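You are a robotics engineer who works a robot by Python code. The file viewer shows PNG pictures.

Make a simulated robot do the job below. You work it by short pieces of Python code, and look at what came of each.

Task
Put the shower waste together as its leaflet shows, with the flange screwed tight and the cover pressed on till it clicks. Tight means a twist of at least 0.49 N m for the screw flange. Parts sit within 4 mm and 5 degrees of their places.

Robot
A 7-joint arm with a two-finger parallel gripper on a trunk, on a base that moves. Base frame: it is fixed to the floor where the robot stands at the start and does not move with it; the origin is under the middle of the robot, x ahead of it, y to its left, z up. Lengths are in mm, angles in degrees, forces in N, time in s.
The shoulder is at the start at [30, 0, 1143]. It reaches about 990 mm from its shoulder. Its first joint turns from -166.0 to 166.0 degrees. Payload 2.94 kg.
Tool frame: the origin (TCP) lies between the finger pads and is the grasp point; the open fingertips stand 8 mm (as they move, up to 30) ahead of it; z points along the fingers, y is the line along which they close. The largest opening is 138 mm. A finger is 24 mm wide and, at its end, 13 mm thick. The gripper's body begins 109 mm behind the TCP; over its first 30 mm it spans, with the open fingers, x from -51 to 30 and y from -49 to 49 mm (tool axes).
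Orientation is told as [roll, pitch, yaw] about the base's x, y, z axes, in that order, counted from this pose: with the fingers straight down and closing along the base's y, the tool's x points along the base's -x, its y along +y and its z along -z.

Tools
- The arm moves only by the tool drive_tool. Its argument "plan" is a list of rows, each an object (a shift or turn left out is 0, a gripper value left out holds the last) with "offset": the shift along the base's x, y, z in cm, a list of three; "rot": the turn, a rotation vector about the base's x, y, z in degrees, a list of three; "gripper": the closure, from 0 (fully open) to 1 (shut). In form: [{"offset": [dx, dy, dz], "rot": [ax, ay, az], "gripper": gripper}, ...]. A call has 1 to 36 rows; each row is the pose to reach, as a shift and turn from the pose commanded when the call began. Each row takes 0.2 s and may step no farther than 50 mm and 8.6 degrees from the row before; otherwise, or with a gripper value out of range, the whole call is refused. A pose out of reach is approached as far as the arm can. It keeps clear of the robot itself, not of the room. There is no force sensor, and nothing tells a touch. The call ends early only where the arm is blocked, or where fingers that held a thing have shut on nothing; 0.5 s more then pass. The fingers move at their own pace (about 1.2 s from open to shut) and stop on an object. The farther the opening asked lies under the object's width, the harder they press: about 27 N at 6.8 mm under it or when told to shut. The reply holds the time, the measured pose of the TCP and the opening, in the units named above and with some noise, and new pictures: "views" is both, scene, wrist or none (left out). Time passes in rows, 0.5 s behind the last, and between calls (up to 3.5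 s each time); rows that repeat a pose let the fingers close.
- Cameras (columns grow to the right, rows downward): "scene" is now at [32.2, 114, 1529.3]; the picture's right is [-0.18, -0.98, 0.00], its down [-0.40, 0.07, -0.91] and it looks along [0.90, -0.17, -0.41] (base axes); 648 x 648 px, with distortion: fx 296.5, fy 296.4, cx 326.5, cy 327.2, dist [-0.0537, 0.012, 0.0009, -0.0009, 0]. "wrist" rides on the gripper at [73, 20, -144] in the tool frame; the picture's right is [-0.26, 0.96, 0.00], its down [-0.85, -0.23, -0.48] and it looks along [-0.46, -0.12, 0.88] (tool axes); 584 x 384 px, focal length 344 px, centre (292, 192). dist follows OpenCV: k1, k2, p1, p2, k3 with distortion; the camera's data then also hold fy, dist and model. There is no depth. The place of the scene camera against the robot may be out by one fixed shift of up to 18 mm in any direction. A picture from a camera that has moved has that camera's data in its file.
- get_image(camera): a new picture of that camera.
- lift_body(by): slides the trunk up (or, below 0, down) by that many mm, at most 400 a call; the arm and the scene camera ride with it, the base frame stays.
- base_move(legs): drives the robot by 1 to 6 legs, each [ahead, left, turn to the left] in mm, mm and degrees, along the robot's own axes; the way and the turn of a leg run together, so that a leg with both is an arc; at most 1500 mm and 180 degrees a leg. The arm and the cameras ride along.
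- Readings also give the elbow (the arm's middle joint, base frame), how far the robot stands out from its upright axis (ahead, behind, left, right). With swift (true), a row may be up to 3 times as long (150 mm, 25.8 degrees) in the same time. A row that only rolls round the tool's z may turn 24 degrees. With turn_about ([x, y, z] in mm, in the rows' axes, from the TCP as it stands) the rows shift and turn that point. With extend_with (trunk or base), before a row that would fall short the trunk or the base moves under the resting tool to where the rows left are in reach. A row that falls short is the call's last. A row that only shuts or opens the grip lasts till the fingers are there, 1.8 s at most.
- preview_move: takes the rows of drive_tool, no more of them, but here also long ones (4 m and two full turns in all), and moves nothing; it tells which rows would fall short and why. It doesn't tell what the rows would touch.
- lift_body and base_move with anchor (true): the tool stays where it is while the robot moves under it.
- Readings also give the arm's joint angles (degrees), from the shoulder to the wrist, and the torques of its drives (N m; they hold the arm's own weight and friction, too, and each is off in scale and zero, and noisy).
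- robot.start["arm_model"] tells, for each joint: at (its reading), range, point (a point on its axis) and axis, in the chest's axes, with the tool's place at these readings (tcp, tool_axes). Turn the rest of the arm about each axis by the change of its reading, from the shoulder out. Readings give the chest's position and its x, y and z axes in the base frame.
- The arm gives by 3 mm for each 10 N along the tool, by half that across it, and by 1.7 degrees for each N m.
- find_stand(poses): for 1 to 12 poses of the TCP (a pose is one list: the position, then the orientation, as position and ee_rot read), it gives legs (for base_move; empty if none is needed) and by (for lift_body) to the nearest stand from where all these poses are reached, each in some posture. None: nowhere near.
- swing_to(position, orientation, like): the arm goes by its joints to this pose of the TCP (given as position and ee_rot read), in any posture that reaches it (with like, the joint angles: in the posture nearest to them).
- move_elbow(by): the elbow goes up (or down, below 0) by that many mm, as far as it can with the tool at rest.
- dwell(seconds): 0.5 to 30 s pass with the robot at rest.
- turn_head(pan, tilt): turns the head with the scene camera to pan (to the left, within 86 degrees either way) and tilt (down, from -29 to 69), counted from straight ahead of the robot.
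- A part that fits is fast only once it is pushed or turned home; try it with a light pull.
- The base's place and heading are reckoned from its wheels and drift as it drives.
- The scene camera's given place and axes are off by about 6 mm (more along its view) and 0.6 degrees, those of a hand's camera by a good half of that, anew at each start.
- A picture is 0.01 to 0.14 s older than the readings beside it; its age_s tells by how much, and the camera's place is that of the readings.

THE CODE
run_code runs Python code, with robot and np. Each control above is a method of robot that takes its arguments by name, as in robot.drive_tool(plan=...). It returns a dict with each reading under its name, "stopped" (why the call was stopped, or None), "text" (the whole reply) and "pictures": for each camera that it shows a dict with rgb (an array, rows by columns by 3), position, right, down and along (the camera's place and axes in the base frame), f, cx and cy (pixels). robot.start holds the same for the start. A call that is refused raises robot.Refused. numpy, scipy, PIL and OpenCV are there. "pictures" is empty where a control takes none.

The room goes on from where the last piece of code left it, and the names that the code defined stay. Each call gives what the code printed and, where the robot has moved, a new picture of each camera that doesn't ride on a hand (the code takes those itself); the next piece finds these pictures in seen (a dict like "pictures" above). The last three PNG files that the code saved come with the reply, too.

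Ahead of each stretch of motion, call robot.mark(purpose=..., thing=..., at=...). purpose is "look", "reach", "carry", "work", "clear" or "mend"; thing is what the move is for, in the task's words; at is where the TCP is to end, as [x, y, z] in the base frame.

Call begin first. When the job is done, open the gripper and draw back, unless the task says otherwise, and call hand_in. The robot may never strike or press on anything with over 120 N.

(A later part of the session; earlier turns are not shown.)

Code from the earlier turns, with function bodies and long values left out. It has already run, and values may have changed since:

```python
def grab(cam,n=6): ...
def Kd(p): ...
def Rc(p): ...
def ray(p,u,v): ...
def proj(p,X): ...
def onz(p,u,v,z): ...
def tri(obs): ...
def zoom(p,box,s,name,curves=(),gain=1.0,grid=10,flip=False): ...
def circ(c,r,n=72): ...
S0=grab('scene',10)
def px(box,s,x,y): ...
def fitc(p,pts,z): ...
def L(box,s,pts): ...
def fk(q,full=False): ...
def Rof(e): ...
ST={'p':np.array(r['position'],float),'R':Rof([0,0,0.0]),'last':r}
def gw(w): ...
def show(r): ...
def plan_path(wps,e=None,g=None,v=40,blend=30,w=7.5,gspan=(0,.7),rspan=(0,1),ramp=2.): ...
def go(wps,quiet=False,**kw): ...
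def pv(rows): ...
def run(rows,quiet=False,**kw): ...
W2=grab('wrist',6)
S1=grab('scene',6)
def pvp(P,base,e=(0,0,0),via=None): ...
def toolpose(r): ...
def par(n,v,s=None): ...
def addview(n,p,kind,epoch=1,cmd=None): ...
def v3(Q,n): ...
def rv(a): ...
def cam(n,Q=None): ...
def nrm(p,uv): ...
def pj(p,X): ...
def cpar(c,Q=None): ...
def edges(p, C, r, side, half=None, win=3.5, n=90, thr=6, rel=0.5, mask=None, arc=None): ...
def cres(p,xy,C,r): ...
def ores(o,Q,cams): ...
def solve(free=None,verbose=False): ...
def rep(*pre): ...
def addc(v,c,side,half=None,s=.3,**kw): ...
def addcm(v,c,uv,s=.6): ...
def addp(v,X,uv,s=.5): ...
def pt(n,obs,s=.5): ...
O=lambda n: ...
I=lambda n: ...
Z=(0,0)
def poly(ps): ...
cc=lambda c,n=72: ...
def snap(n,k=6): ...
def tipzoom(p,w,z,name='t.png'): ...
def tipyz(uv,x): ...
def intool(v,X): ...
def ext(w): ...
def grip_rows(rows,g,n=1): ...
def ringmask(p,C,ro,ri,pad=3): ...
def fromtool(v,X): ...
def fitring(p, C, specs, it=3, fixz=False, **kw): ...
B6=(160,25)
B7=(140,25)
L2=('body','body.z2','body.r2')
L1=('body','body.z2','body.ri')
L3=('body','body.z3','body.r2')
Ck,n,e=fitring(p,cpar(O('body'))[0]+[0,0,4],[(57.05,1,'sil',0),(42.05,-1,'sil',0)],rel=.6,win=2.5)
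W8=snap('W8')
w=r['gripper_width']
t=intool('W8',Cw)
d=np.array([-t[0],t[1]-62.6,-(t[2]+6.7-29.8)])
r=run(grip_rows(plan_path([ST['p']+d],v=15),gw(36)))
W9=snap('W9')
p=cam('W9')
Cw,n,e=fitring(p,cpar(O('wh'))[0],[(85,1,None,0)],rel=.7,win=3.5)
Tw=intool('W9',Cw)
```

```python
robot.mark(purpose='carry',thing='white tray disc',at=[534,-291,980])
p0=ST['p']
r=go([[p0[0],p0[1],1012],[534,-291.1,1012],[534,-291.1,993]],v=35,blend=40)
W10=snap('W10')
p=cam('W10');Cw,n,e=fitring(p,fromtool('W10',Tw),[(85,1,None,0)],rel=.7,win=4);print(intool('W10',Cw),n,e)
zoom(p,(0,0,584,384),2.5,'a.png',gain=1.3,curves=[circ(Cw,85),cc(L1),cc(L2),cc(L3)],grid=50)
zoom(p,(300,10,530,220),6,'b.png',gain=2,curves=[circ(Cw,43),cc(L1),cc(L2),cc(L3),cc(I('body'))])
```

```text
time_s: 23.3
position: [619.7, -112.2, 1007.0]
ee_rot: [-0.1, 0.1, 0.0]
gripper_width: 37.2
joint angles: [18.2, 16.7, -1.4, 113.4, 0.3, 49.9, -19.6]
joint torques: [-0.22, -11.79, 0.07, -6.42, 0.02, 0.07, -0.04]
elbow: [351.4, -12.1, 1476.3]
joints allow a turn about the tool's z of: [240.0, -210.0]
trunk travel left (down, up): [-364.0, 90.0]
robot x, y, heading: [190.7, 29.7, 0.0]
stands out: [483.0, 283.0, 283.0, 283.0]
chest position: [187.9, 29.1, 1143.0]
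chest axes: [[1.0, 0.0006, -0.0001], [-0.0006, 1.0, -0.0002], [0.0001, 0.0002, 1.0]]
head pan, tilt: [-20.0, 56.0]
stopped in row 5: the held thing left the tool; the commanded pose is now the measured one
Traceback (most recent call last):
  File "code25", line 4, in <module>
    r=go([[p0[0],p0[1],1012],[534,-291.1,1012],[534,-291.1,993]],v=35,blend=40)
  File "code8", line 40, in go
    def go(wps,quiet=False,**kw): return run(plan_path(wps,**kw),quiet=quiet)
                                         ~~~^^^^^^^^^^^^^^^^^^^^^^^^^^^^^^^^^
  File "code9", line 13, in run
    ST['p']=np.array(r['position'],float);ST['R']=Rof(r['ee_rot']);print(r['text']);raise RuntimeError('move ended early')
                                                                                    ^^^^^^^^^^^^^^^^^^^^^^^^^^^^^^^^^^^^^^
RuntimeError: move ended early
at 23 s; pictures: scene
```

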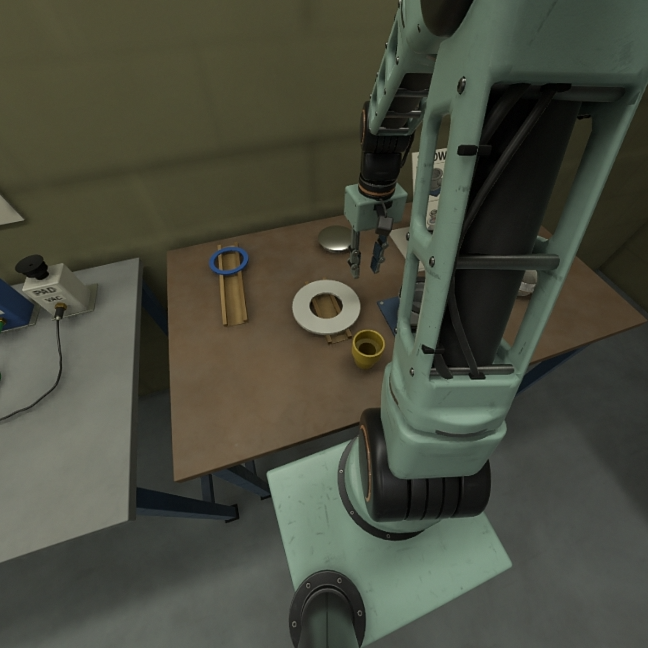

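```python
W10=snap('W10')
p=cam('W10');Cw,n,e=fitring(p,cpar(O('wh'))[0],[(85,1,None,0)],rel=.7,win=5);print(Cw,n,e)
zoom(p,(0,0,584,384),2.5,'a.png',gain=1.3,curves=[cc(O('wh')),circ(Ck,57)],grid=50)
S3=grab('scene',6)
zoom(S3,(280,260,400,380),8,'b.png',gain=1.3)
zoom(W2,(40,110,260,320),6,'c.png',gain=1.2)
```

```text
W10 reading-cmd [1.05 2.05 1.11] [-0.07 -0.06  0.02]
[631.83 -23.11 881.26] 62 0.1
at 23 s; pictures: a.png, b.png, c.png
```

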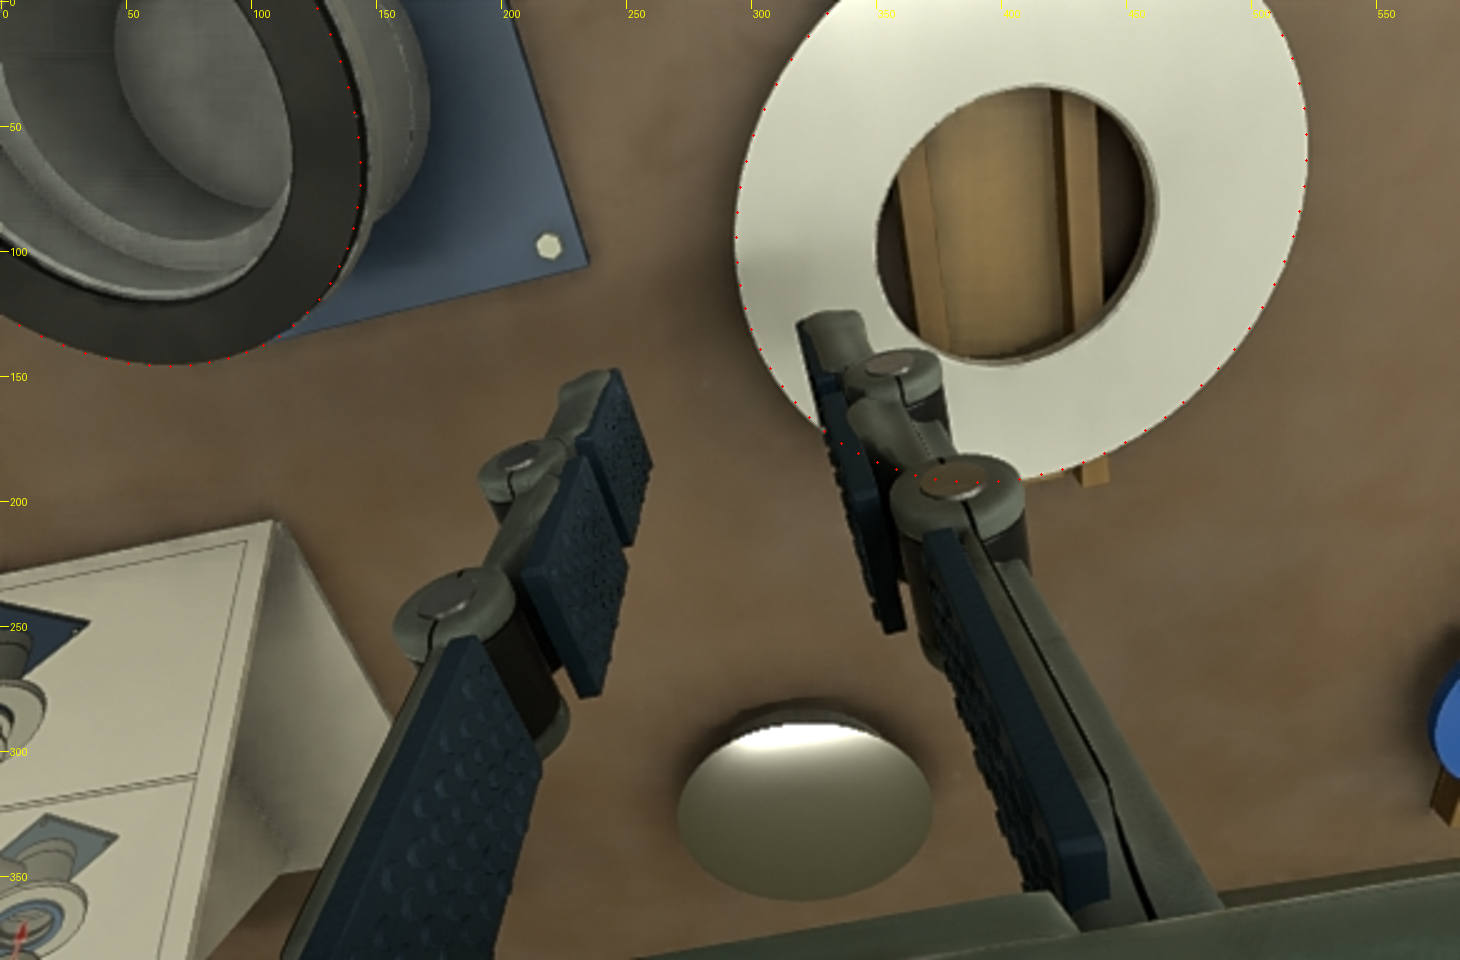

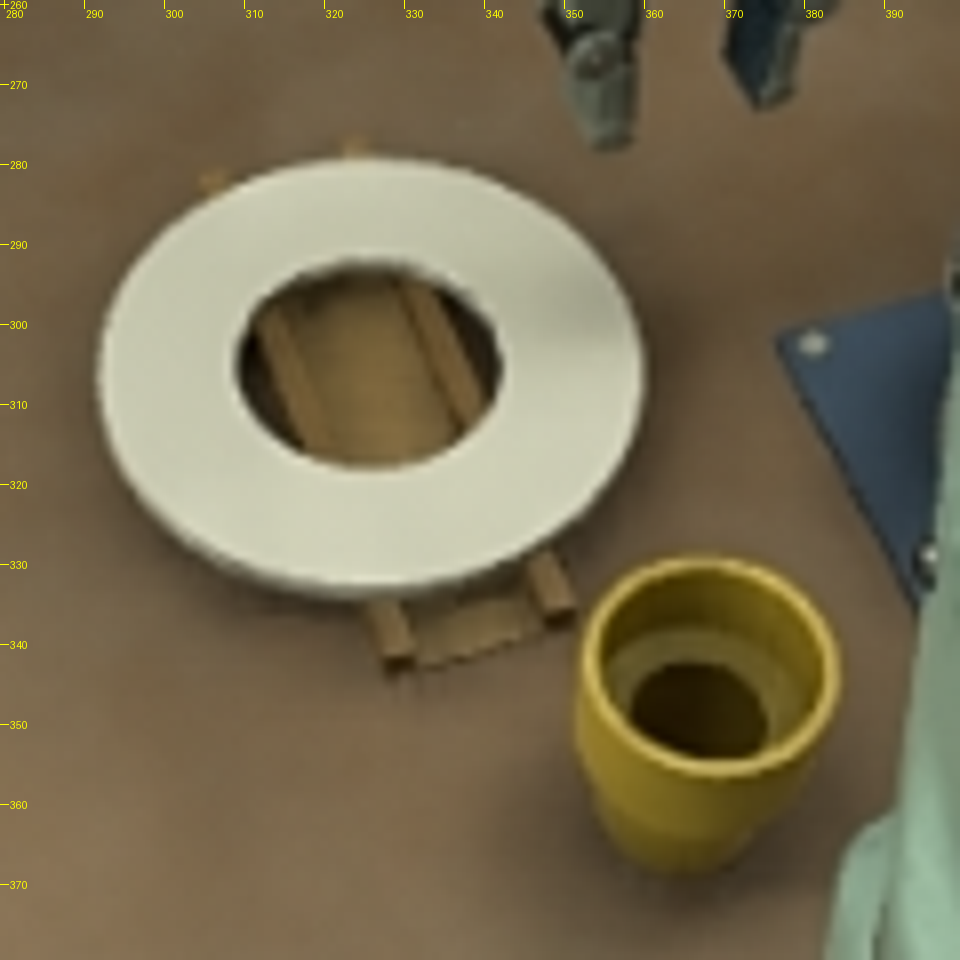

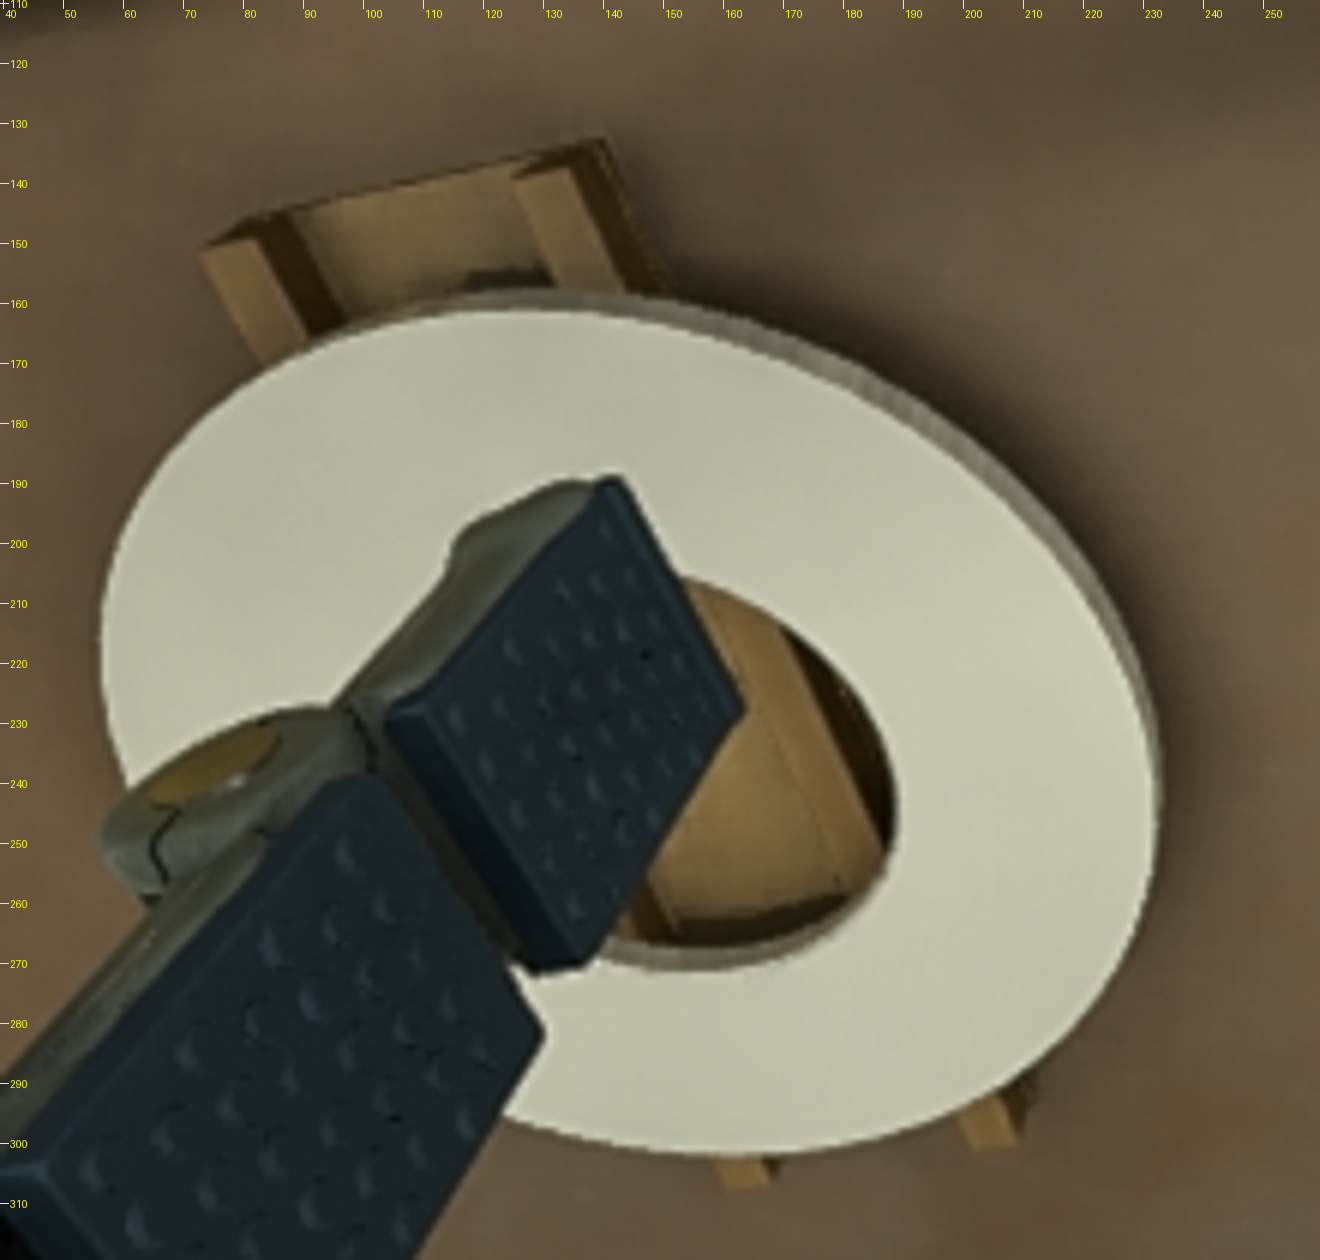

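```python
for x in (12,10):
  print('x',x)
  for q in [(490,132),(325,208),(310,260),(220,380),(140,465)]: print(' L',tipyz(px((80,175),9,*q),x))
  for q in [(260,135),(420,126),(460,160),(480,200),(570,255),(660,305)]: print(' R',tipyz(px((420,95),9,*q),x))
p=cam('W10')
for q in [(897,175),(926,147),(920,335),(950,352),(1062,92),(1095,105),(1075,330),(1103,305)]: print(onz(p,*px(Z,2.5,*q),872.8))
zoom(S0,(480,420,640,525),9,'a.png',gain=1.8)
zoom(S1,(155,205,275,280),11,'b.png',gain=1.8)
zoom(W9,(220,100,400,240),8,'c.png',gain=1.5)
```

```text
x 12
 L [ 12.   -74.81   9.95]
 L [ 12.   -82.28   5.  ]
 L [ 12.   -79.87  -1.58]
 L [ 12.   -78.66 -13.52]
 L [ 12.   -78.95 -20.64]
 R [12.   75.65  9.43]
 R [12.   81.4   5.36]
 R [12.   80.83  0.01]
 R [12.   79.39 -5.13]
 R [ 12.    79.37 -13.24]
 R [ 12.    79.58 -20.1 ]
x 10
 L [ 10.   -78.2   15.29]
 L [ 10.   -85.93  10.16]
 L [ 10.   -83.44   3.34]
 L [ 10.   -82.18  -9.02]
 L [ 10.   -82.49 -16.4 ]
 R [10.   77.64 14.74]
 R [10.   83.6  10.53]
 R [10.   83.01  4.98]
 R [10.   81.52 -0.33]
 R [10.   81.5  -8.74]
 R [ 10.    81.71 -15.84]
[606.19 -53.33 872.8 ]
[600.56 -43.59 872.8 ]
[658.14 -54.68 872.8 ]
[666.63 -45.94 872.8 ]
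[595.94  -3.05 872.8 ]
[601.97   5.98 872.8 ]
[669.78  -4.98 872.8 ]
[663.58   4.48 872.8 ]
at 23 s; pictures: a.png, b.png, c.png
```

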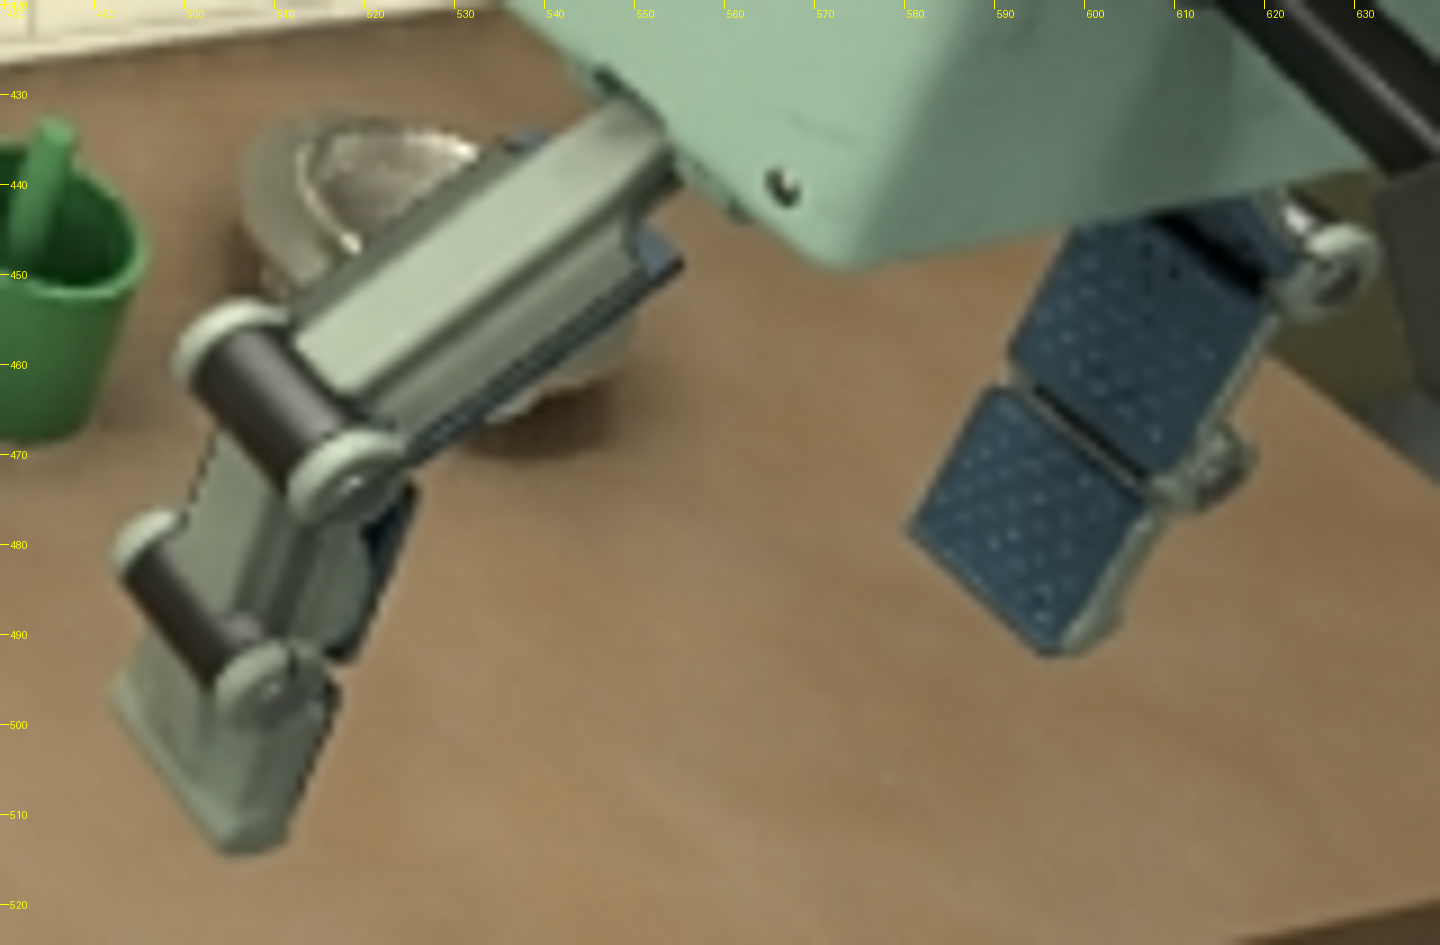

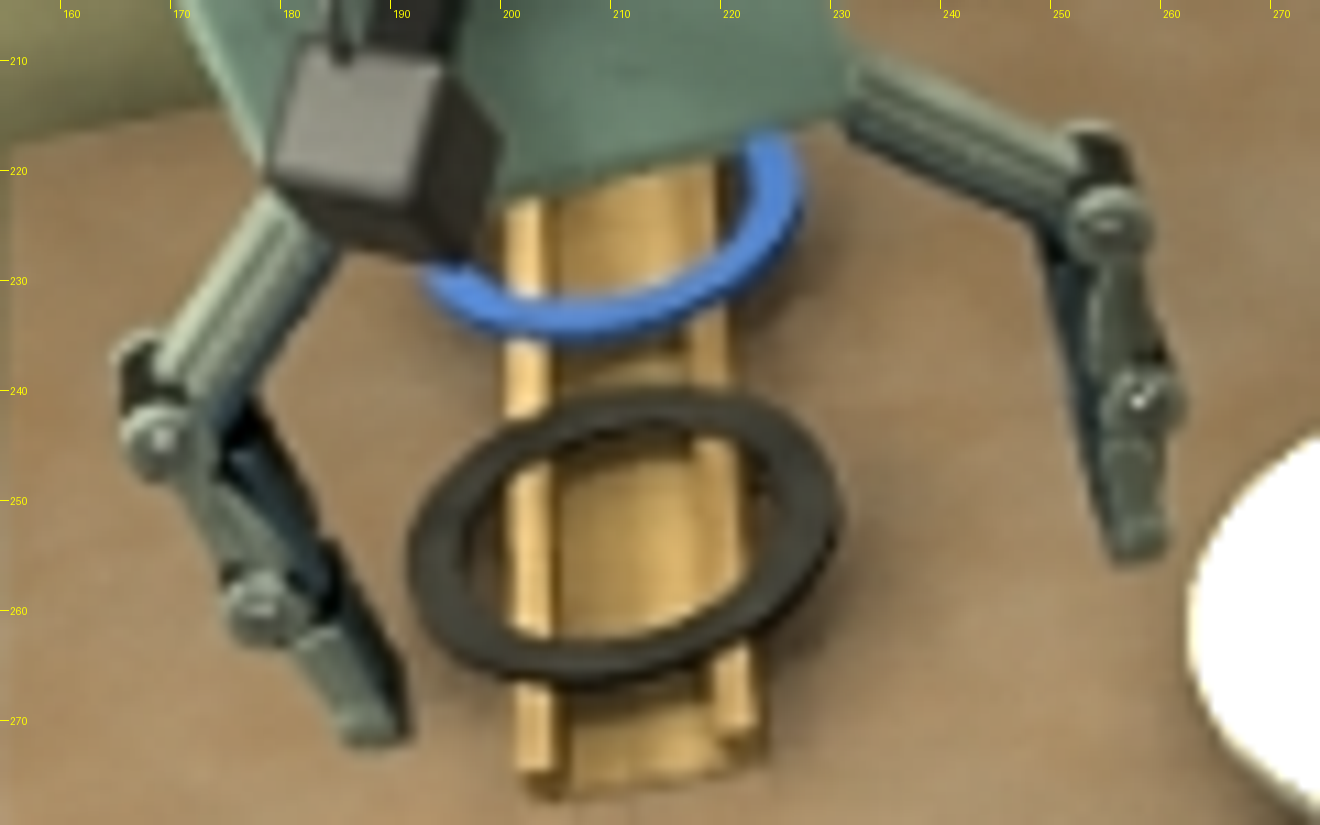

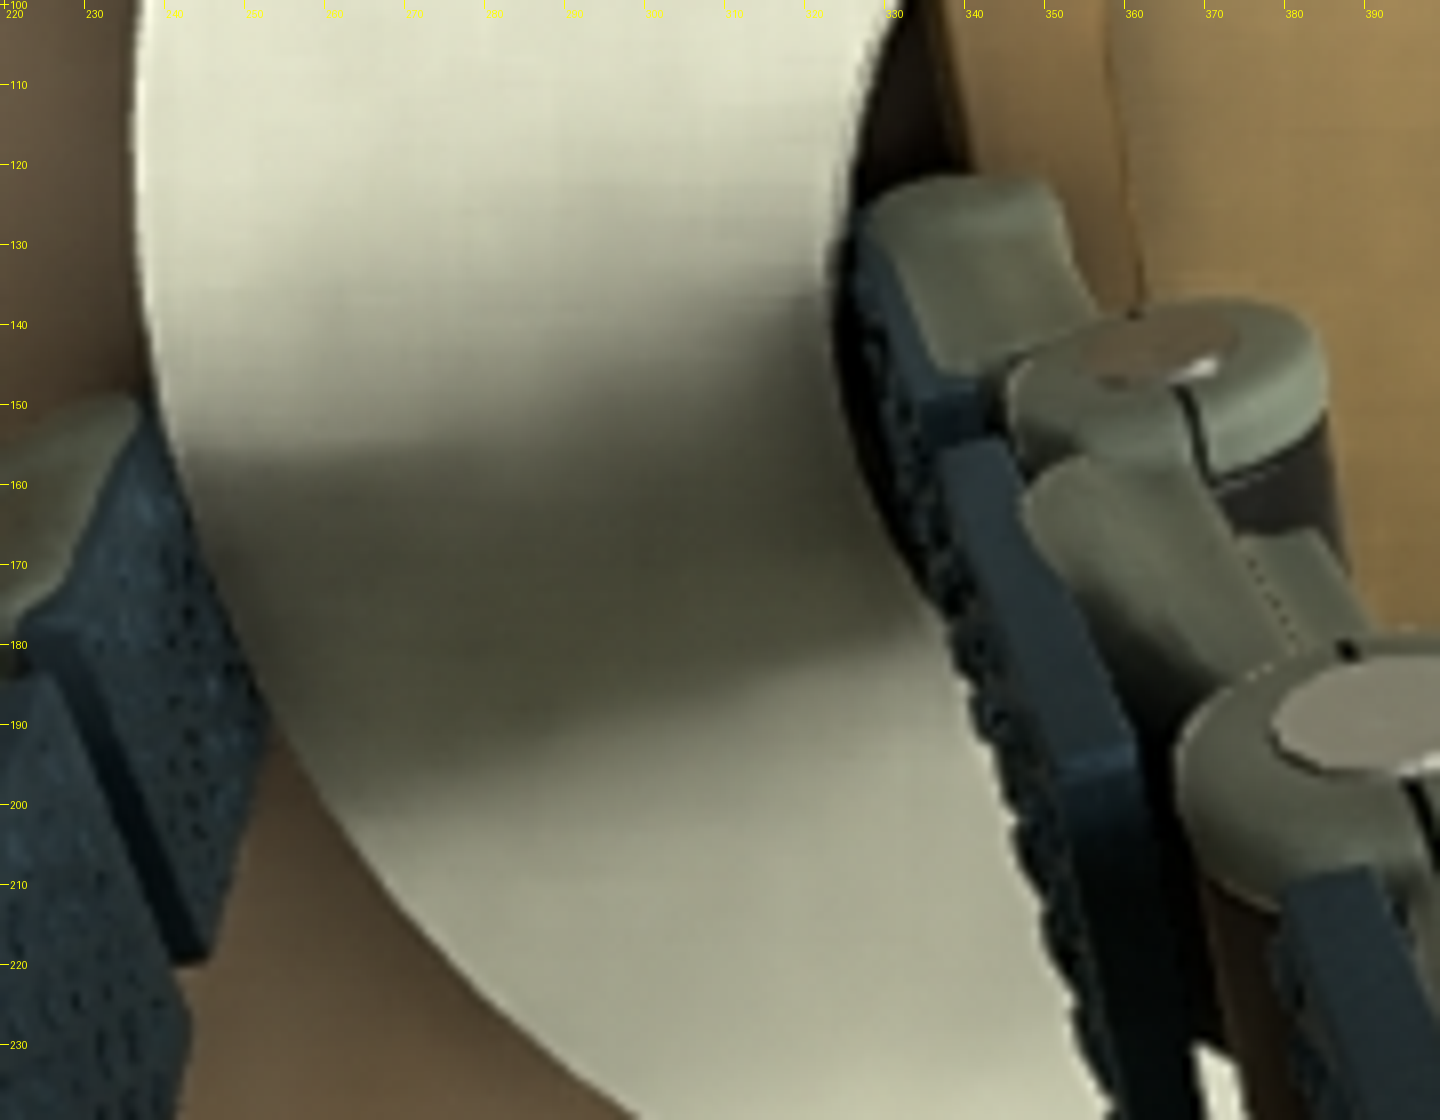

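```python
robot.mark(purpose='mend',thing='white tray disc',at=[631,-24,899])
r=go([[631,-23.8,975],[631,-23.8,899]],e=[0,0,-90],v=35,blend=50,rspan=(0,.8),w=8.3)
W11=snap('W11')
p=cam('W11');Cw,n,e=fitring(p,cpar(O('wh'))[0],[(85,1,None,0)],rel=.7,win=5);print(Cw,intool('W11',Cw),n,e)
zoom(p,(0,0,584,384),2.5,'a.png',gain=1.3,curves=[cc(O('wh')),circ(Ck,57)],grid=50)
```

```text
{'stopped': None, 'time_s': 26.9, 'position': [631.1, -24.5, 898.2], 'ee_rot': [-0.4, -0.1, -90.2], 'gripper_width': 37.2, 'joint angles': [-4.0, 28.5, -13.4, 119.1, 11.4, 33.9, 72.8], 'joint torques': [-0.33, -13.27, -0.79, -4.64, 0.01, -0.05, -0.05], 'elbow': [419.6, 39.6, 1446.4], 'robot x, y, heading': [190.7, 29.6, 0.0], 'chest position': [187.9, 28.9, 1143.0], 'head pan, tilt': [-20.0, 56.0]}
{"joints allow a turn about the tool's z of": [140.0, -310.0]}
cmd [631.  -23.8 899. ] [  0.   0. -90.]
W11 reading-cmd [ 0.7 -0.9 -0.6] [ 0.02  0.29 -0.15]
[631.81 -23.93 879.92] [ 0.27  0.97 18.81] 69 0.2
at 27 s; pictures: scene, a.png
```

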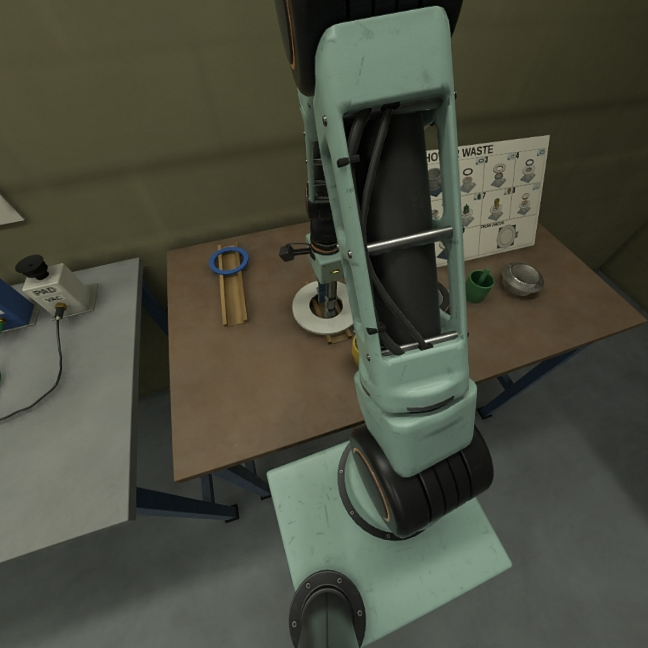

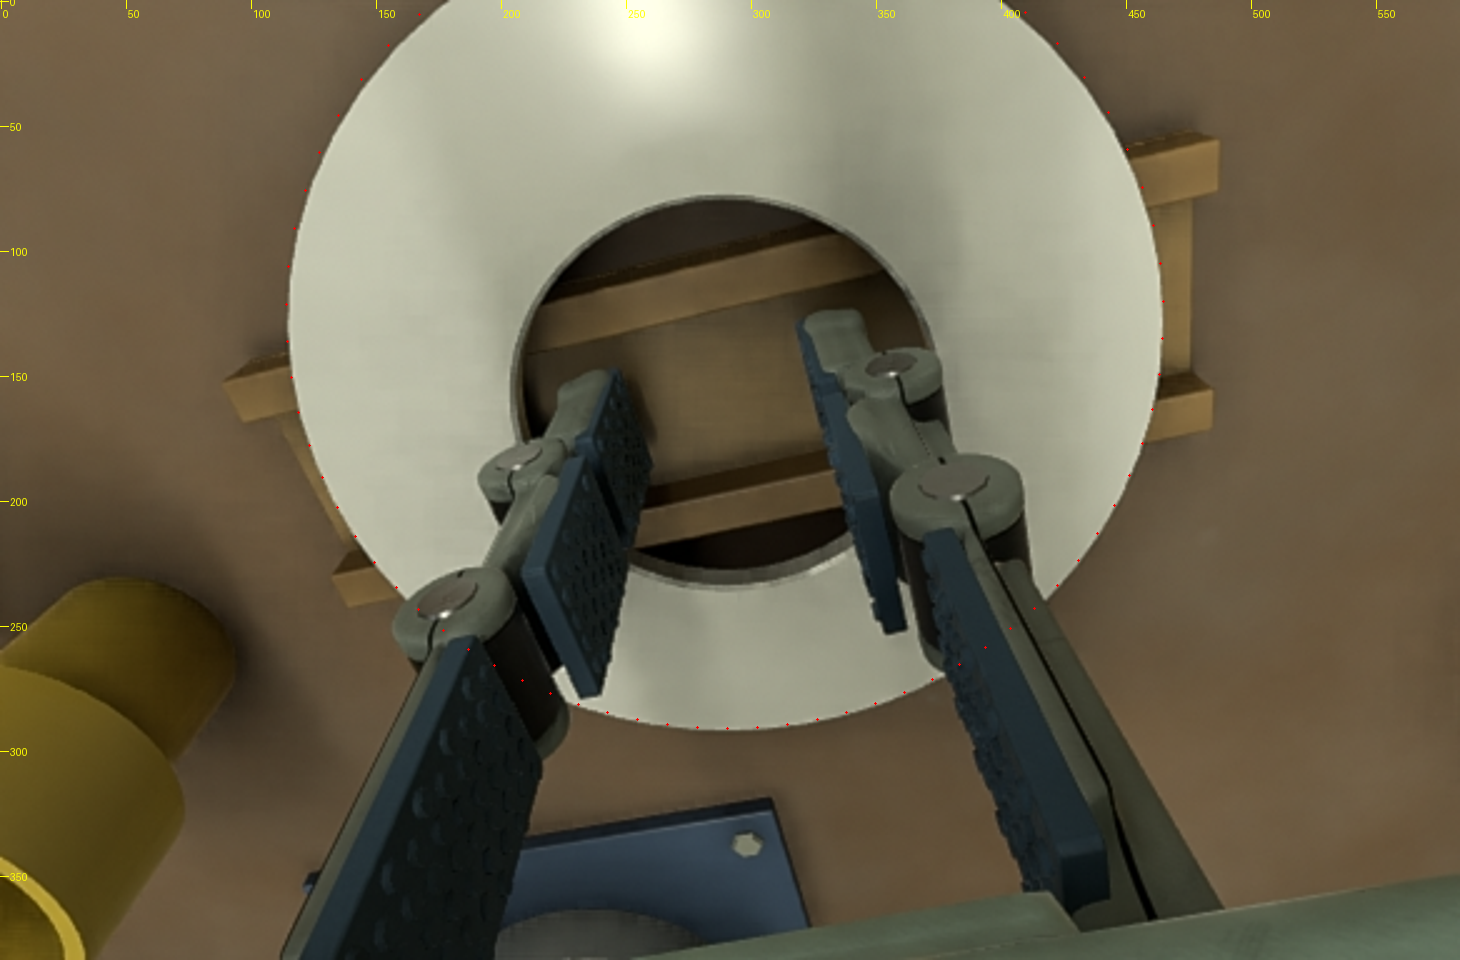

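```python
robot.mark(purpose='mend',thing='white tray disc',at=[631,-24,899])
r=run([{'gripper':gw(66)}])
W12=snap('W12')
p=cam('W12');Cw,n,e=fitring(p,cpar(O('wh'))[0],[(85,1,None,0)],rel=.7,win=5);Tw=intool('W12',Cw);print(Cw,Tw,n,e)
zoom(p,(0,0,584,384),2,'a.png',gain=1.3,grid=50)
if r['gripper_width']<61:
    robot.mark(purpose='carry',thing='white tray disc',at=[533,-228,978])
    r=go([ST['p']+[0,0,22]],v=10)
    W13=snap('W13')
    p=cam('W13');Cw,n,e=fitring(p,fromtool('W13',Tw),[(85,1,None,0)],rel=.7,win=5);print(Cw,intool('W13',Cw),n,e)
    zoom(p,(0,0,584,384),2,'b.png',gain=1.3,grid=50)
```

```text
{'stopped': None, 'time_s': 27.6, 'position': [631.0, -24.5, 897.9], 'ee_rot': [-0.4, -0.1, -90.2], 'gripper_width': 66.1, 'joint angles': [-4.0, 28.5, -13.4, 119.1, 11.4, 33.8, 72.8], 'joint torques': [-0.57, -13.31, -0.86, -5.03, 0.01, -0.05, -0.03], 'elbow': [419.6, 39.6, 1446.4], 'robot x, y, heading': [190.7, 29.6, 0.0], 'chest position': [187.9, 28.9, 1143.0], 'head pan, tilt': [-20.0, 56.0]}
{"joints allow a turn about the tool's z of": [140.0, -310.0]}
cmd [631.  -23.8 899. ] [  0.   0. -90.]
W12 reading-cmd [ 0.6 -0.9 -1. ] [ 0.03  0.29 -0.16]
[630.78 -23.98 880.33] [ 0.21 -0.01 18.2 ] 68 0.2
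at 28 s; pictures: scene, a.png
```

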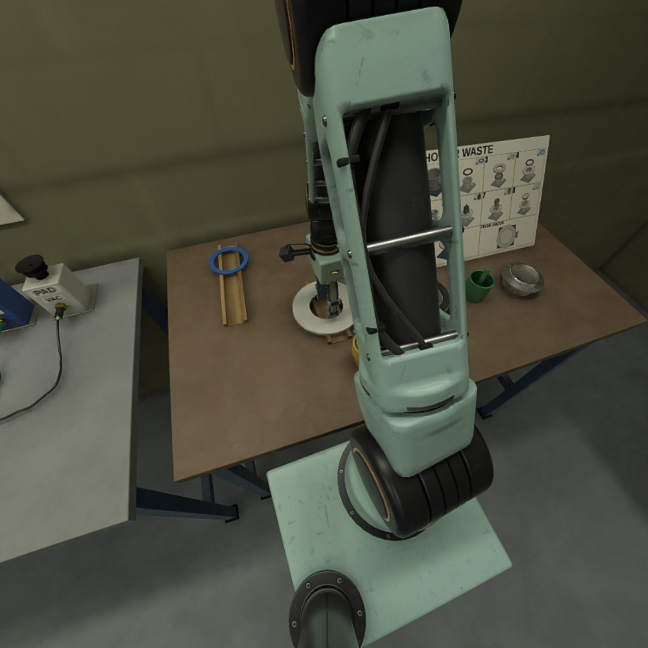

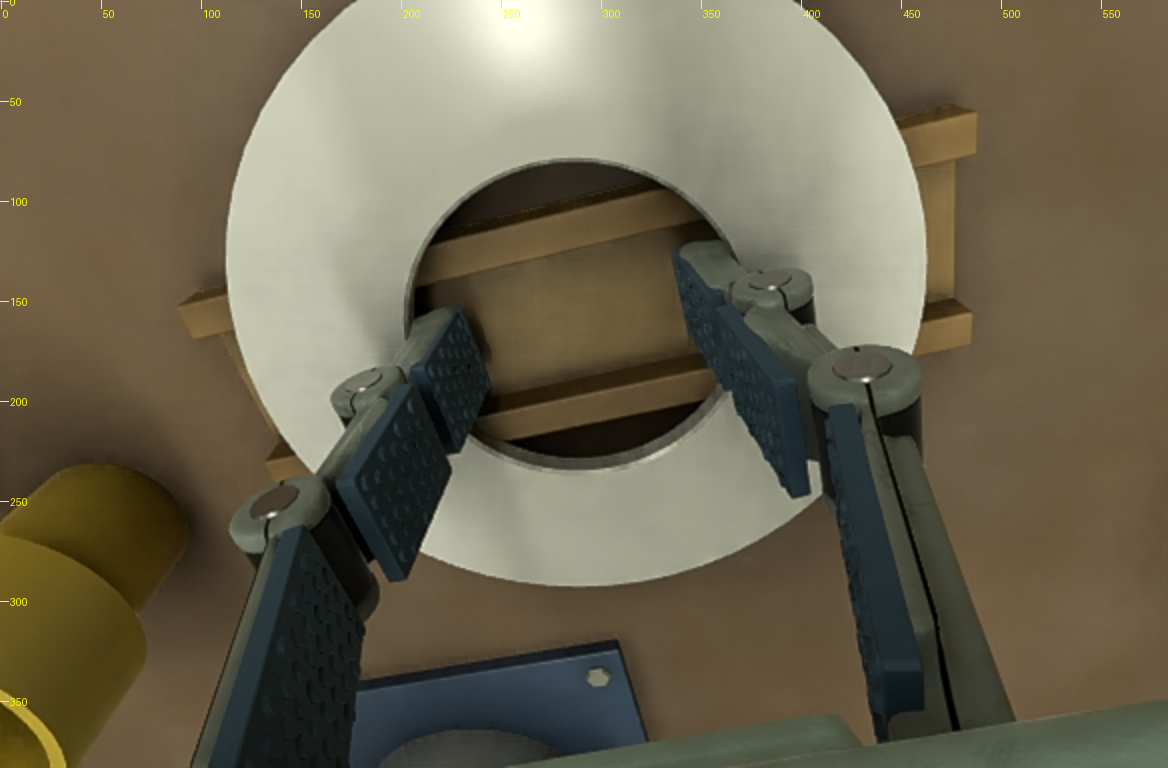

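```python
print(tipzoom(W12,66.1,ext(66.1)))
print(tipyz(px(Z,2,461,309),12),tipyz(px(Z,2,493,387),-12),tipyz(px(Z,2,672,252),12))
zoom(W12,(105,100,475,300),4,'a.png',gain=1.5)
zoom(W8,(105,100,475,300),4,'b.png',gain=1.5)
```

```text
[(193, 139, 263, 209), (315, 108, 385, 178)]
[ 12.   -27.51  24.91] [-12.   -27.13  25.66] [12.   27.62 26.68]
at 28 s; pictures: t.png, a.png, b.png
```

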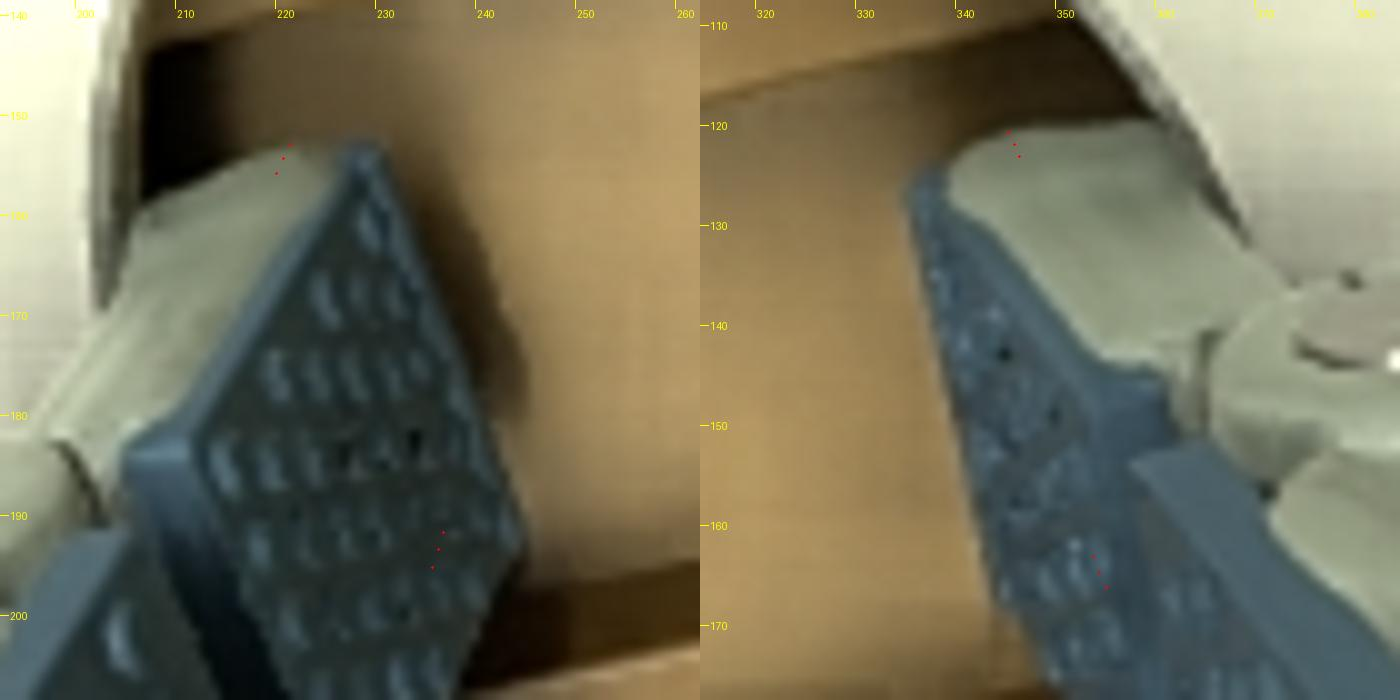

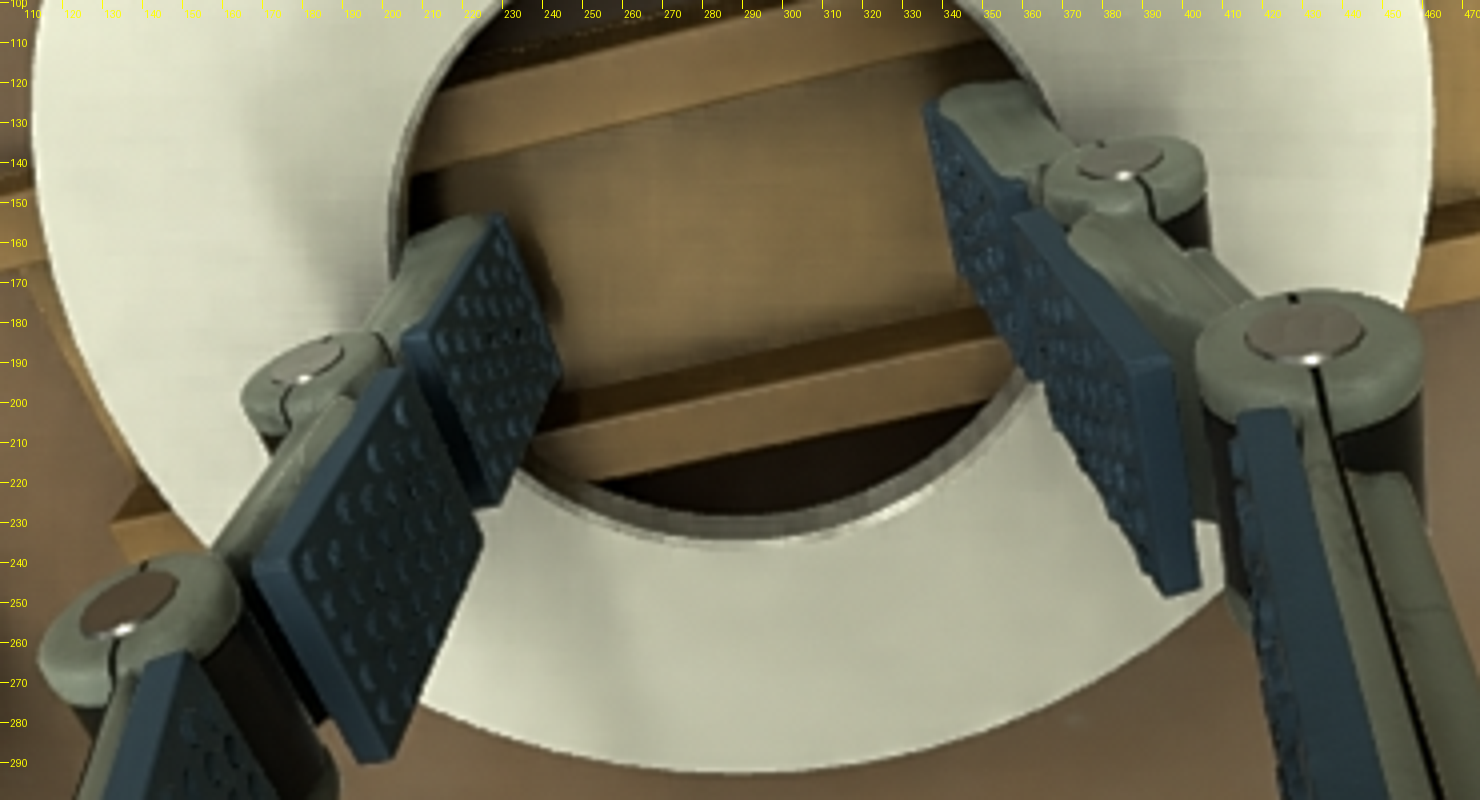

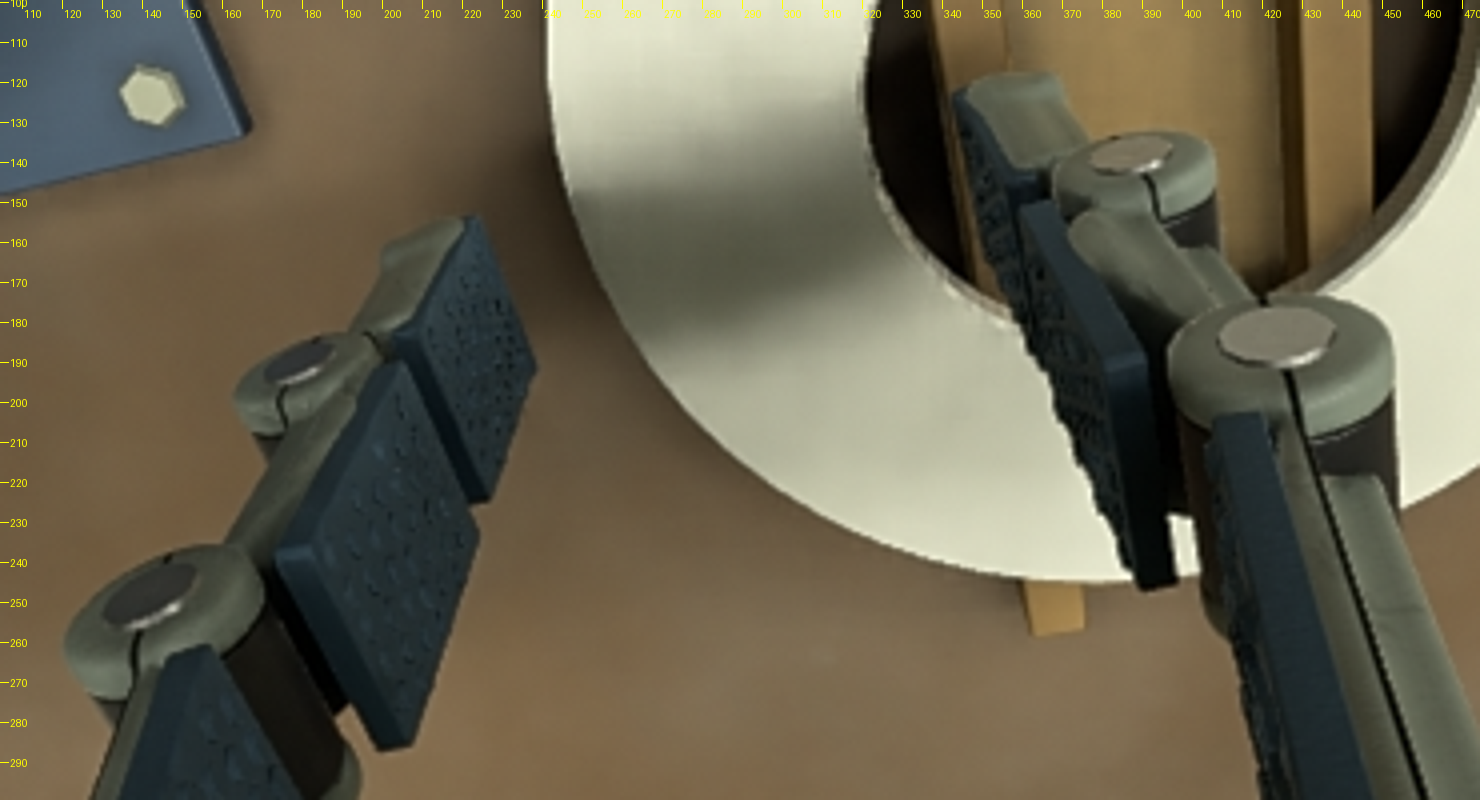

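```python
robot.mark(purpose='carry',thing='white tray disc',at=[533,-228,978])
r=run([{'gripper':gw(74)}]+plan_path([ST['p']+[0,0,16]],v=7))
W13=snap('W13')
p=cam('W13');Cw,n,e=fitring(p,fromtool('W13',Tw),[(85,1,None,0)],rel=.7,win=5);print(Cw,intool('W13',Cw),n,e)
zoom(p,(0,0,584,384),2,'b.png',gain=1.3,grid=50)
```

```text
{'stopped': None, 'time_s': 29.2, 'position': [629.3, -23.2, 915.6], 'ee_rot': [-0.1, 0.0, -90.3], 'gripper_width': 74.8, 'joint angles': [-4.7, 26.3, -14.2, 119.1, 10.6, 35.8, 73.5], 'joint torques': [-0.74, -12.8, -1.05, -5.66, -0.03, 0.04, 0.01], 'elbow': [407.5, 37.7, 1453.5], 'robot x, y, heading': [190.7, 29.6, 0.0], 'chest position': [187.9, 28.9, 1143.0], 'head pan, tilt': [-20.0, 56.0]}
{"joints allow a turn about the tool's z of": [140.0, -310.0]}
cmd [631.  -23.8 915. ] [  0.   0. -90.]
W13 reading-cmd [-0.1  0.2  1. ] [-0.11 -0.05 -0.23]
[630.69 -23.68 893.83] [ 0.13 -0.19 21.73] 69 0.19
at 29 s; pictures: scene, b.png
```

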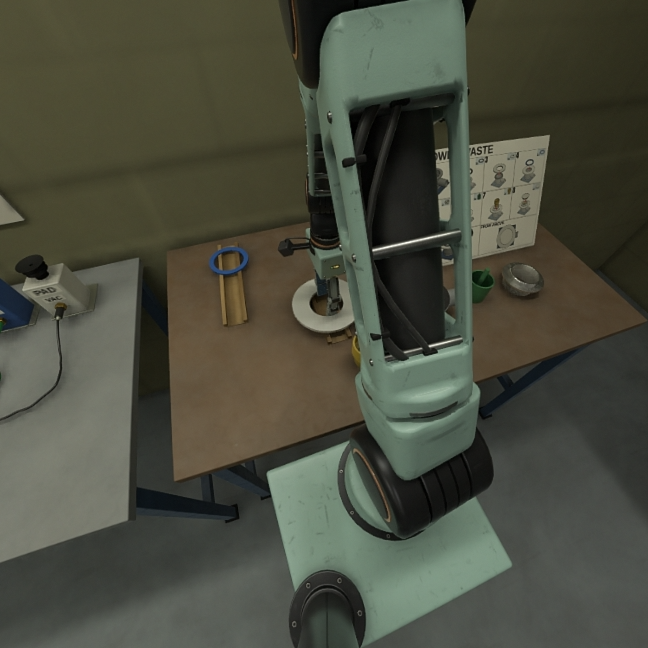

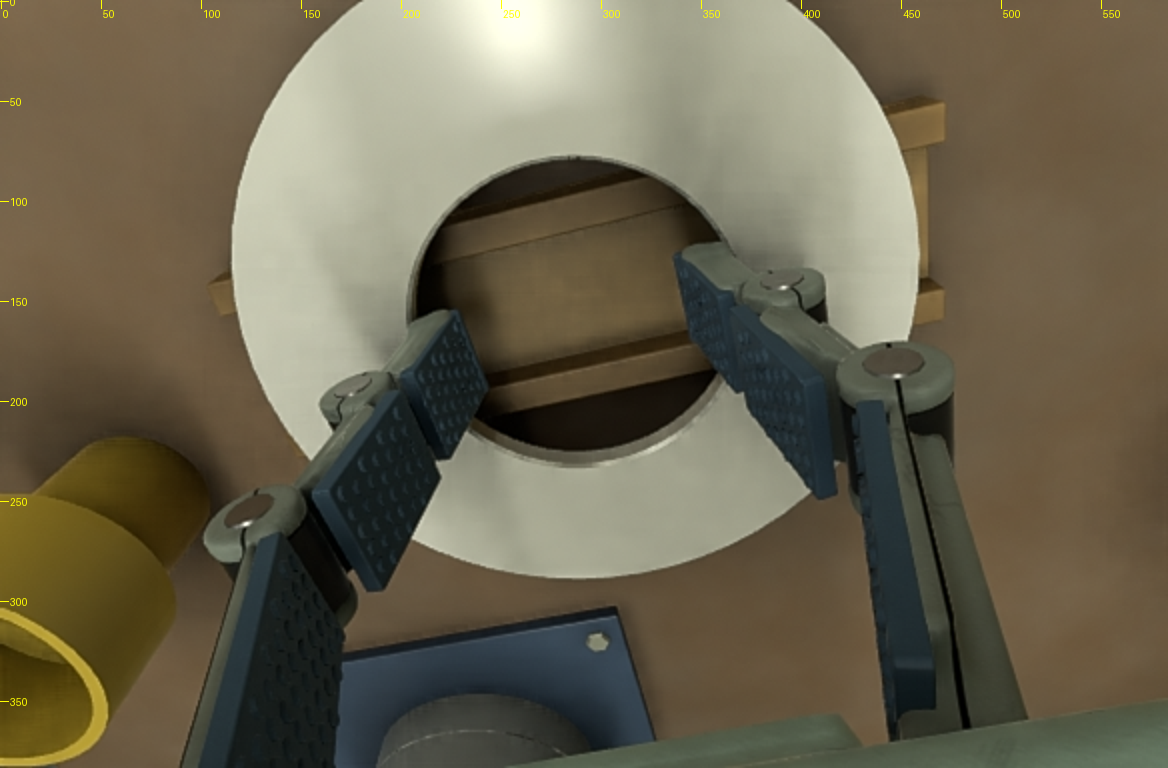

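```python
def disc_now():
    q=grab('wrist',3);p=cam('W13');p['rgb']=q['rgb']
    C,n,e=fitring(p,Cw,[(85,1,None,0)],rel=.7,win=8,it=5);print(intool('W13',C),n,e);return p
disc_now()
r=robot.dwell(seconds=1.0);show(r)
p=disc_now()
zoom(p,(0,0,584,384),2,'b.png',gain=1.3,grid=50)
```

```text
[ 0.14 -0.18 21.71] 71 0.19
{'stopped': None, 'time_s': 30.2, 'position': [629.2, -23.1, 915.2], 'ee_rot': [-0.2, 0.0, -90.3], 'gripper_width': 74.8, 'joint angles': [-4.7, 26.4, -14.2, 119.1, 10.6, 35.8, 73.5], 'joint torques': [-0.43, -13.04, -1.0, -5.51, -0.03, -0.03, -0.02], 'elbow': [407.4, 38.3, 1452.3], 'robot x, y, heading': [190.7, 29.6, 0.0], 'chest position': [187.9, 28.9, 1143.0], 'head pan, tilt': [-20.0, 56.0]}
[ 0.15 -0.12 21.74] 71 0.2
at 30 s; pictures: scene, b.png
```

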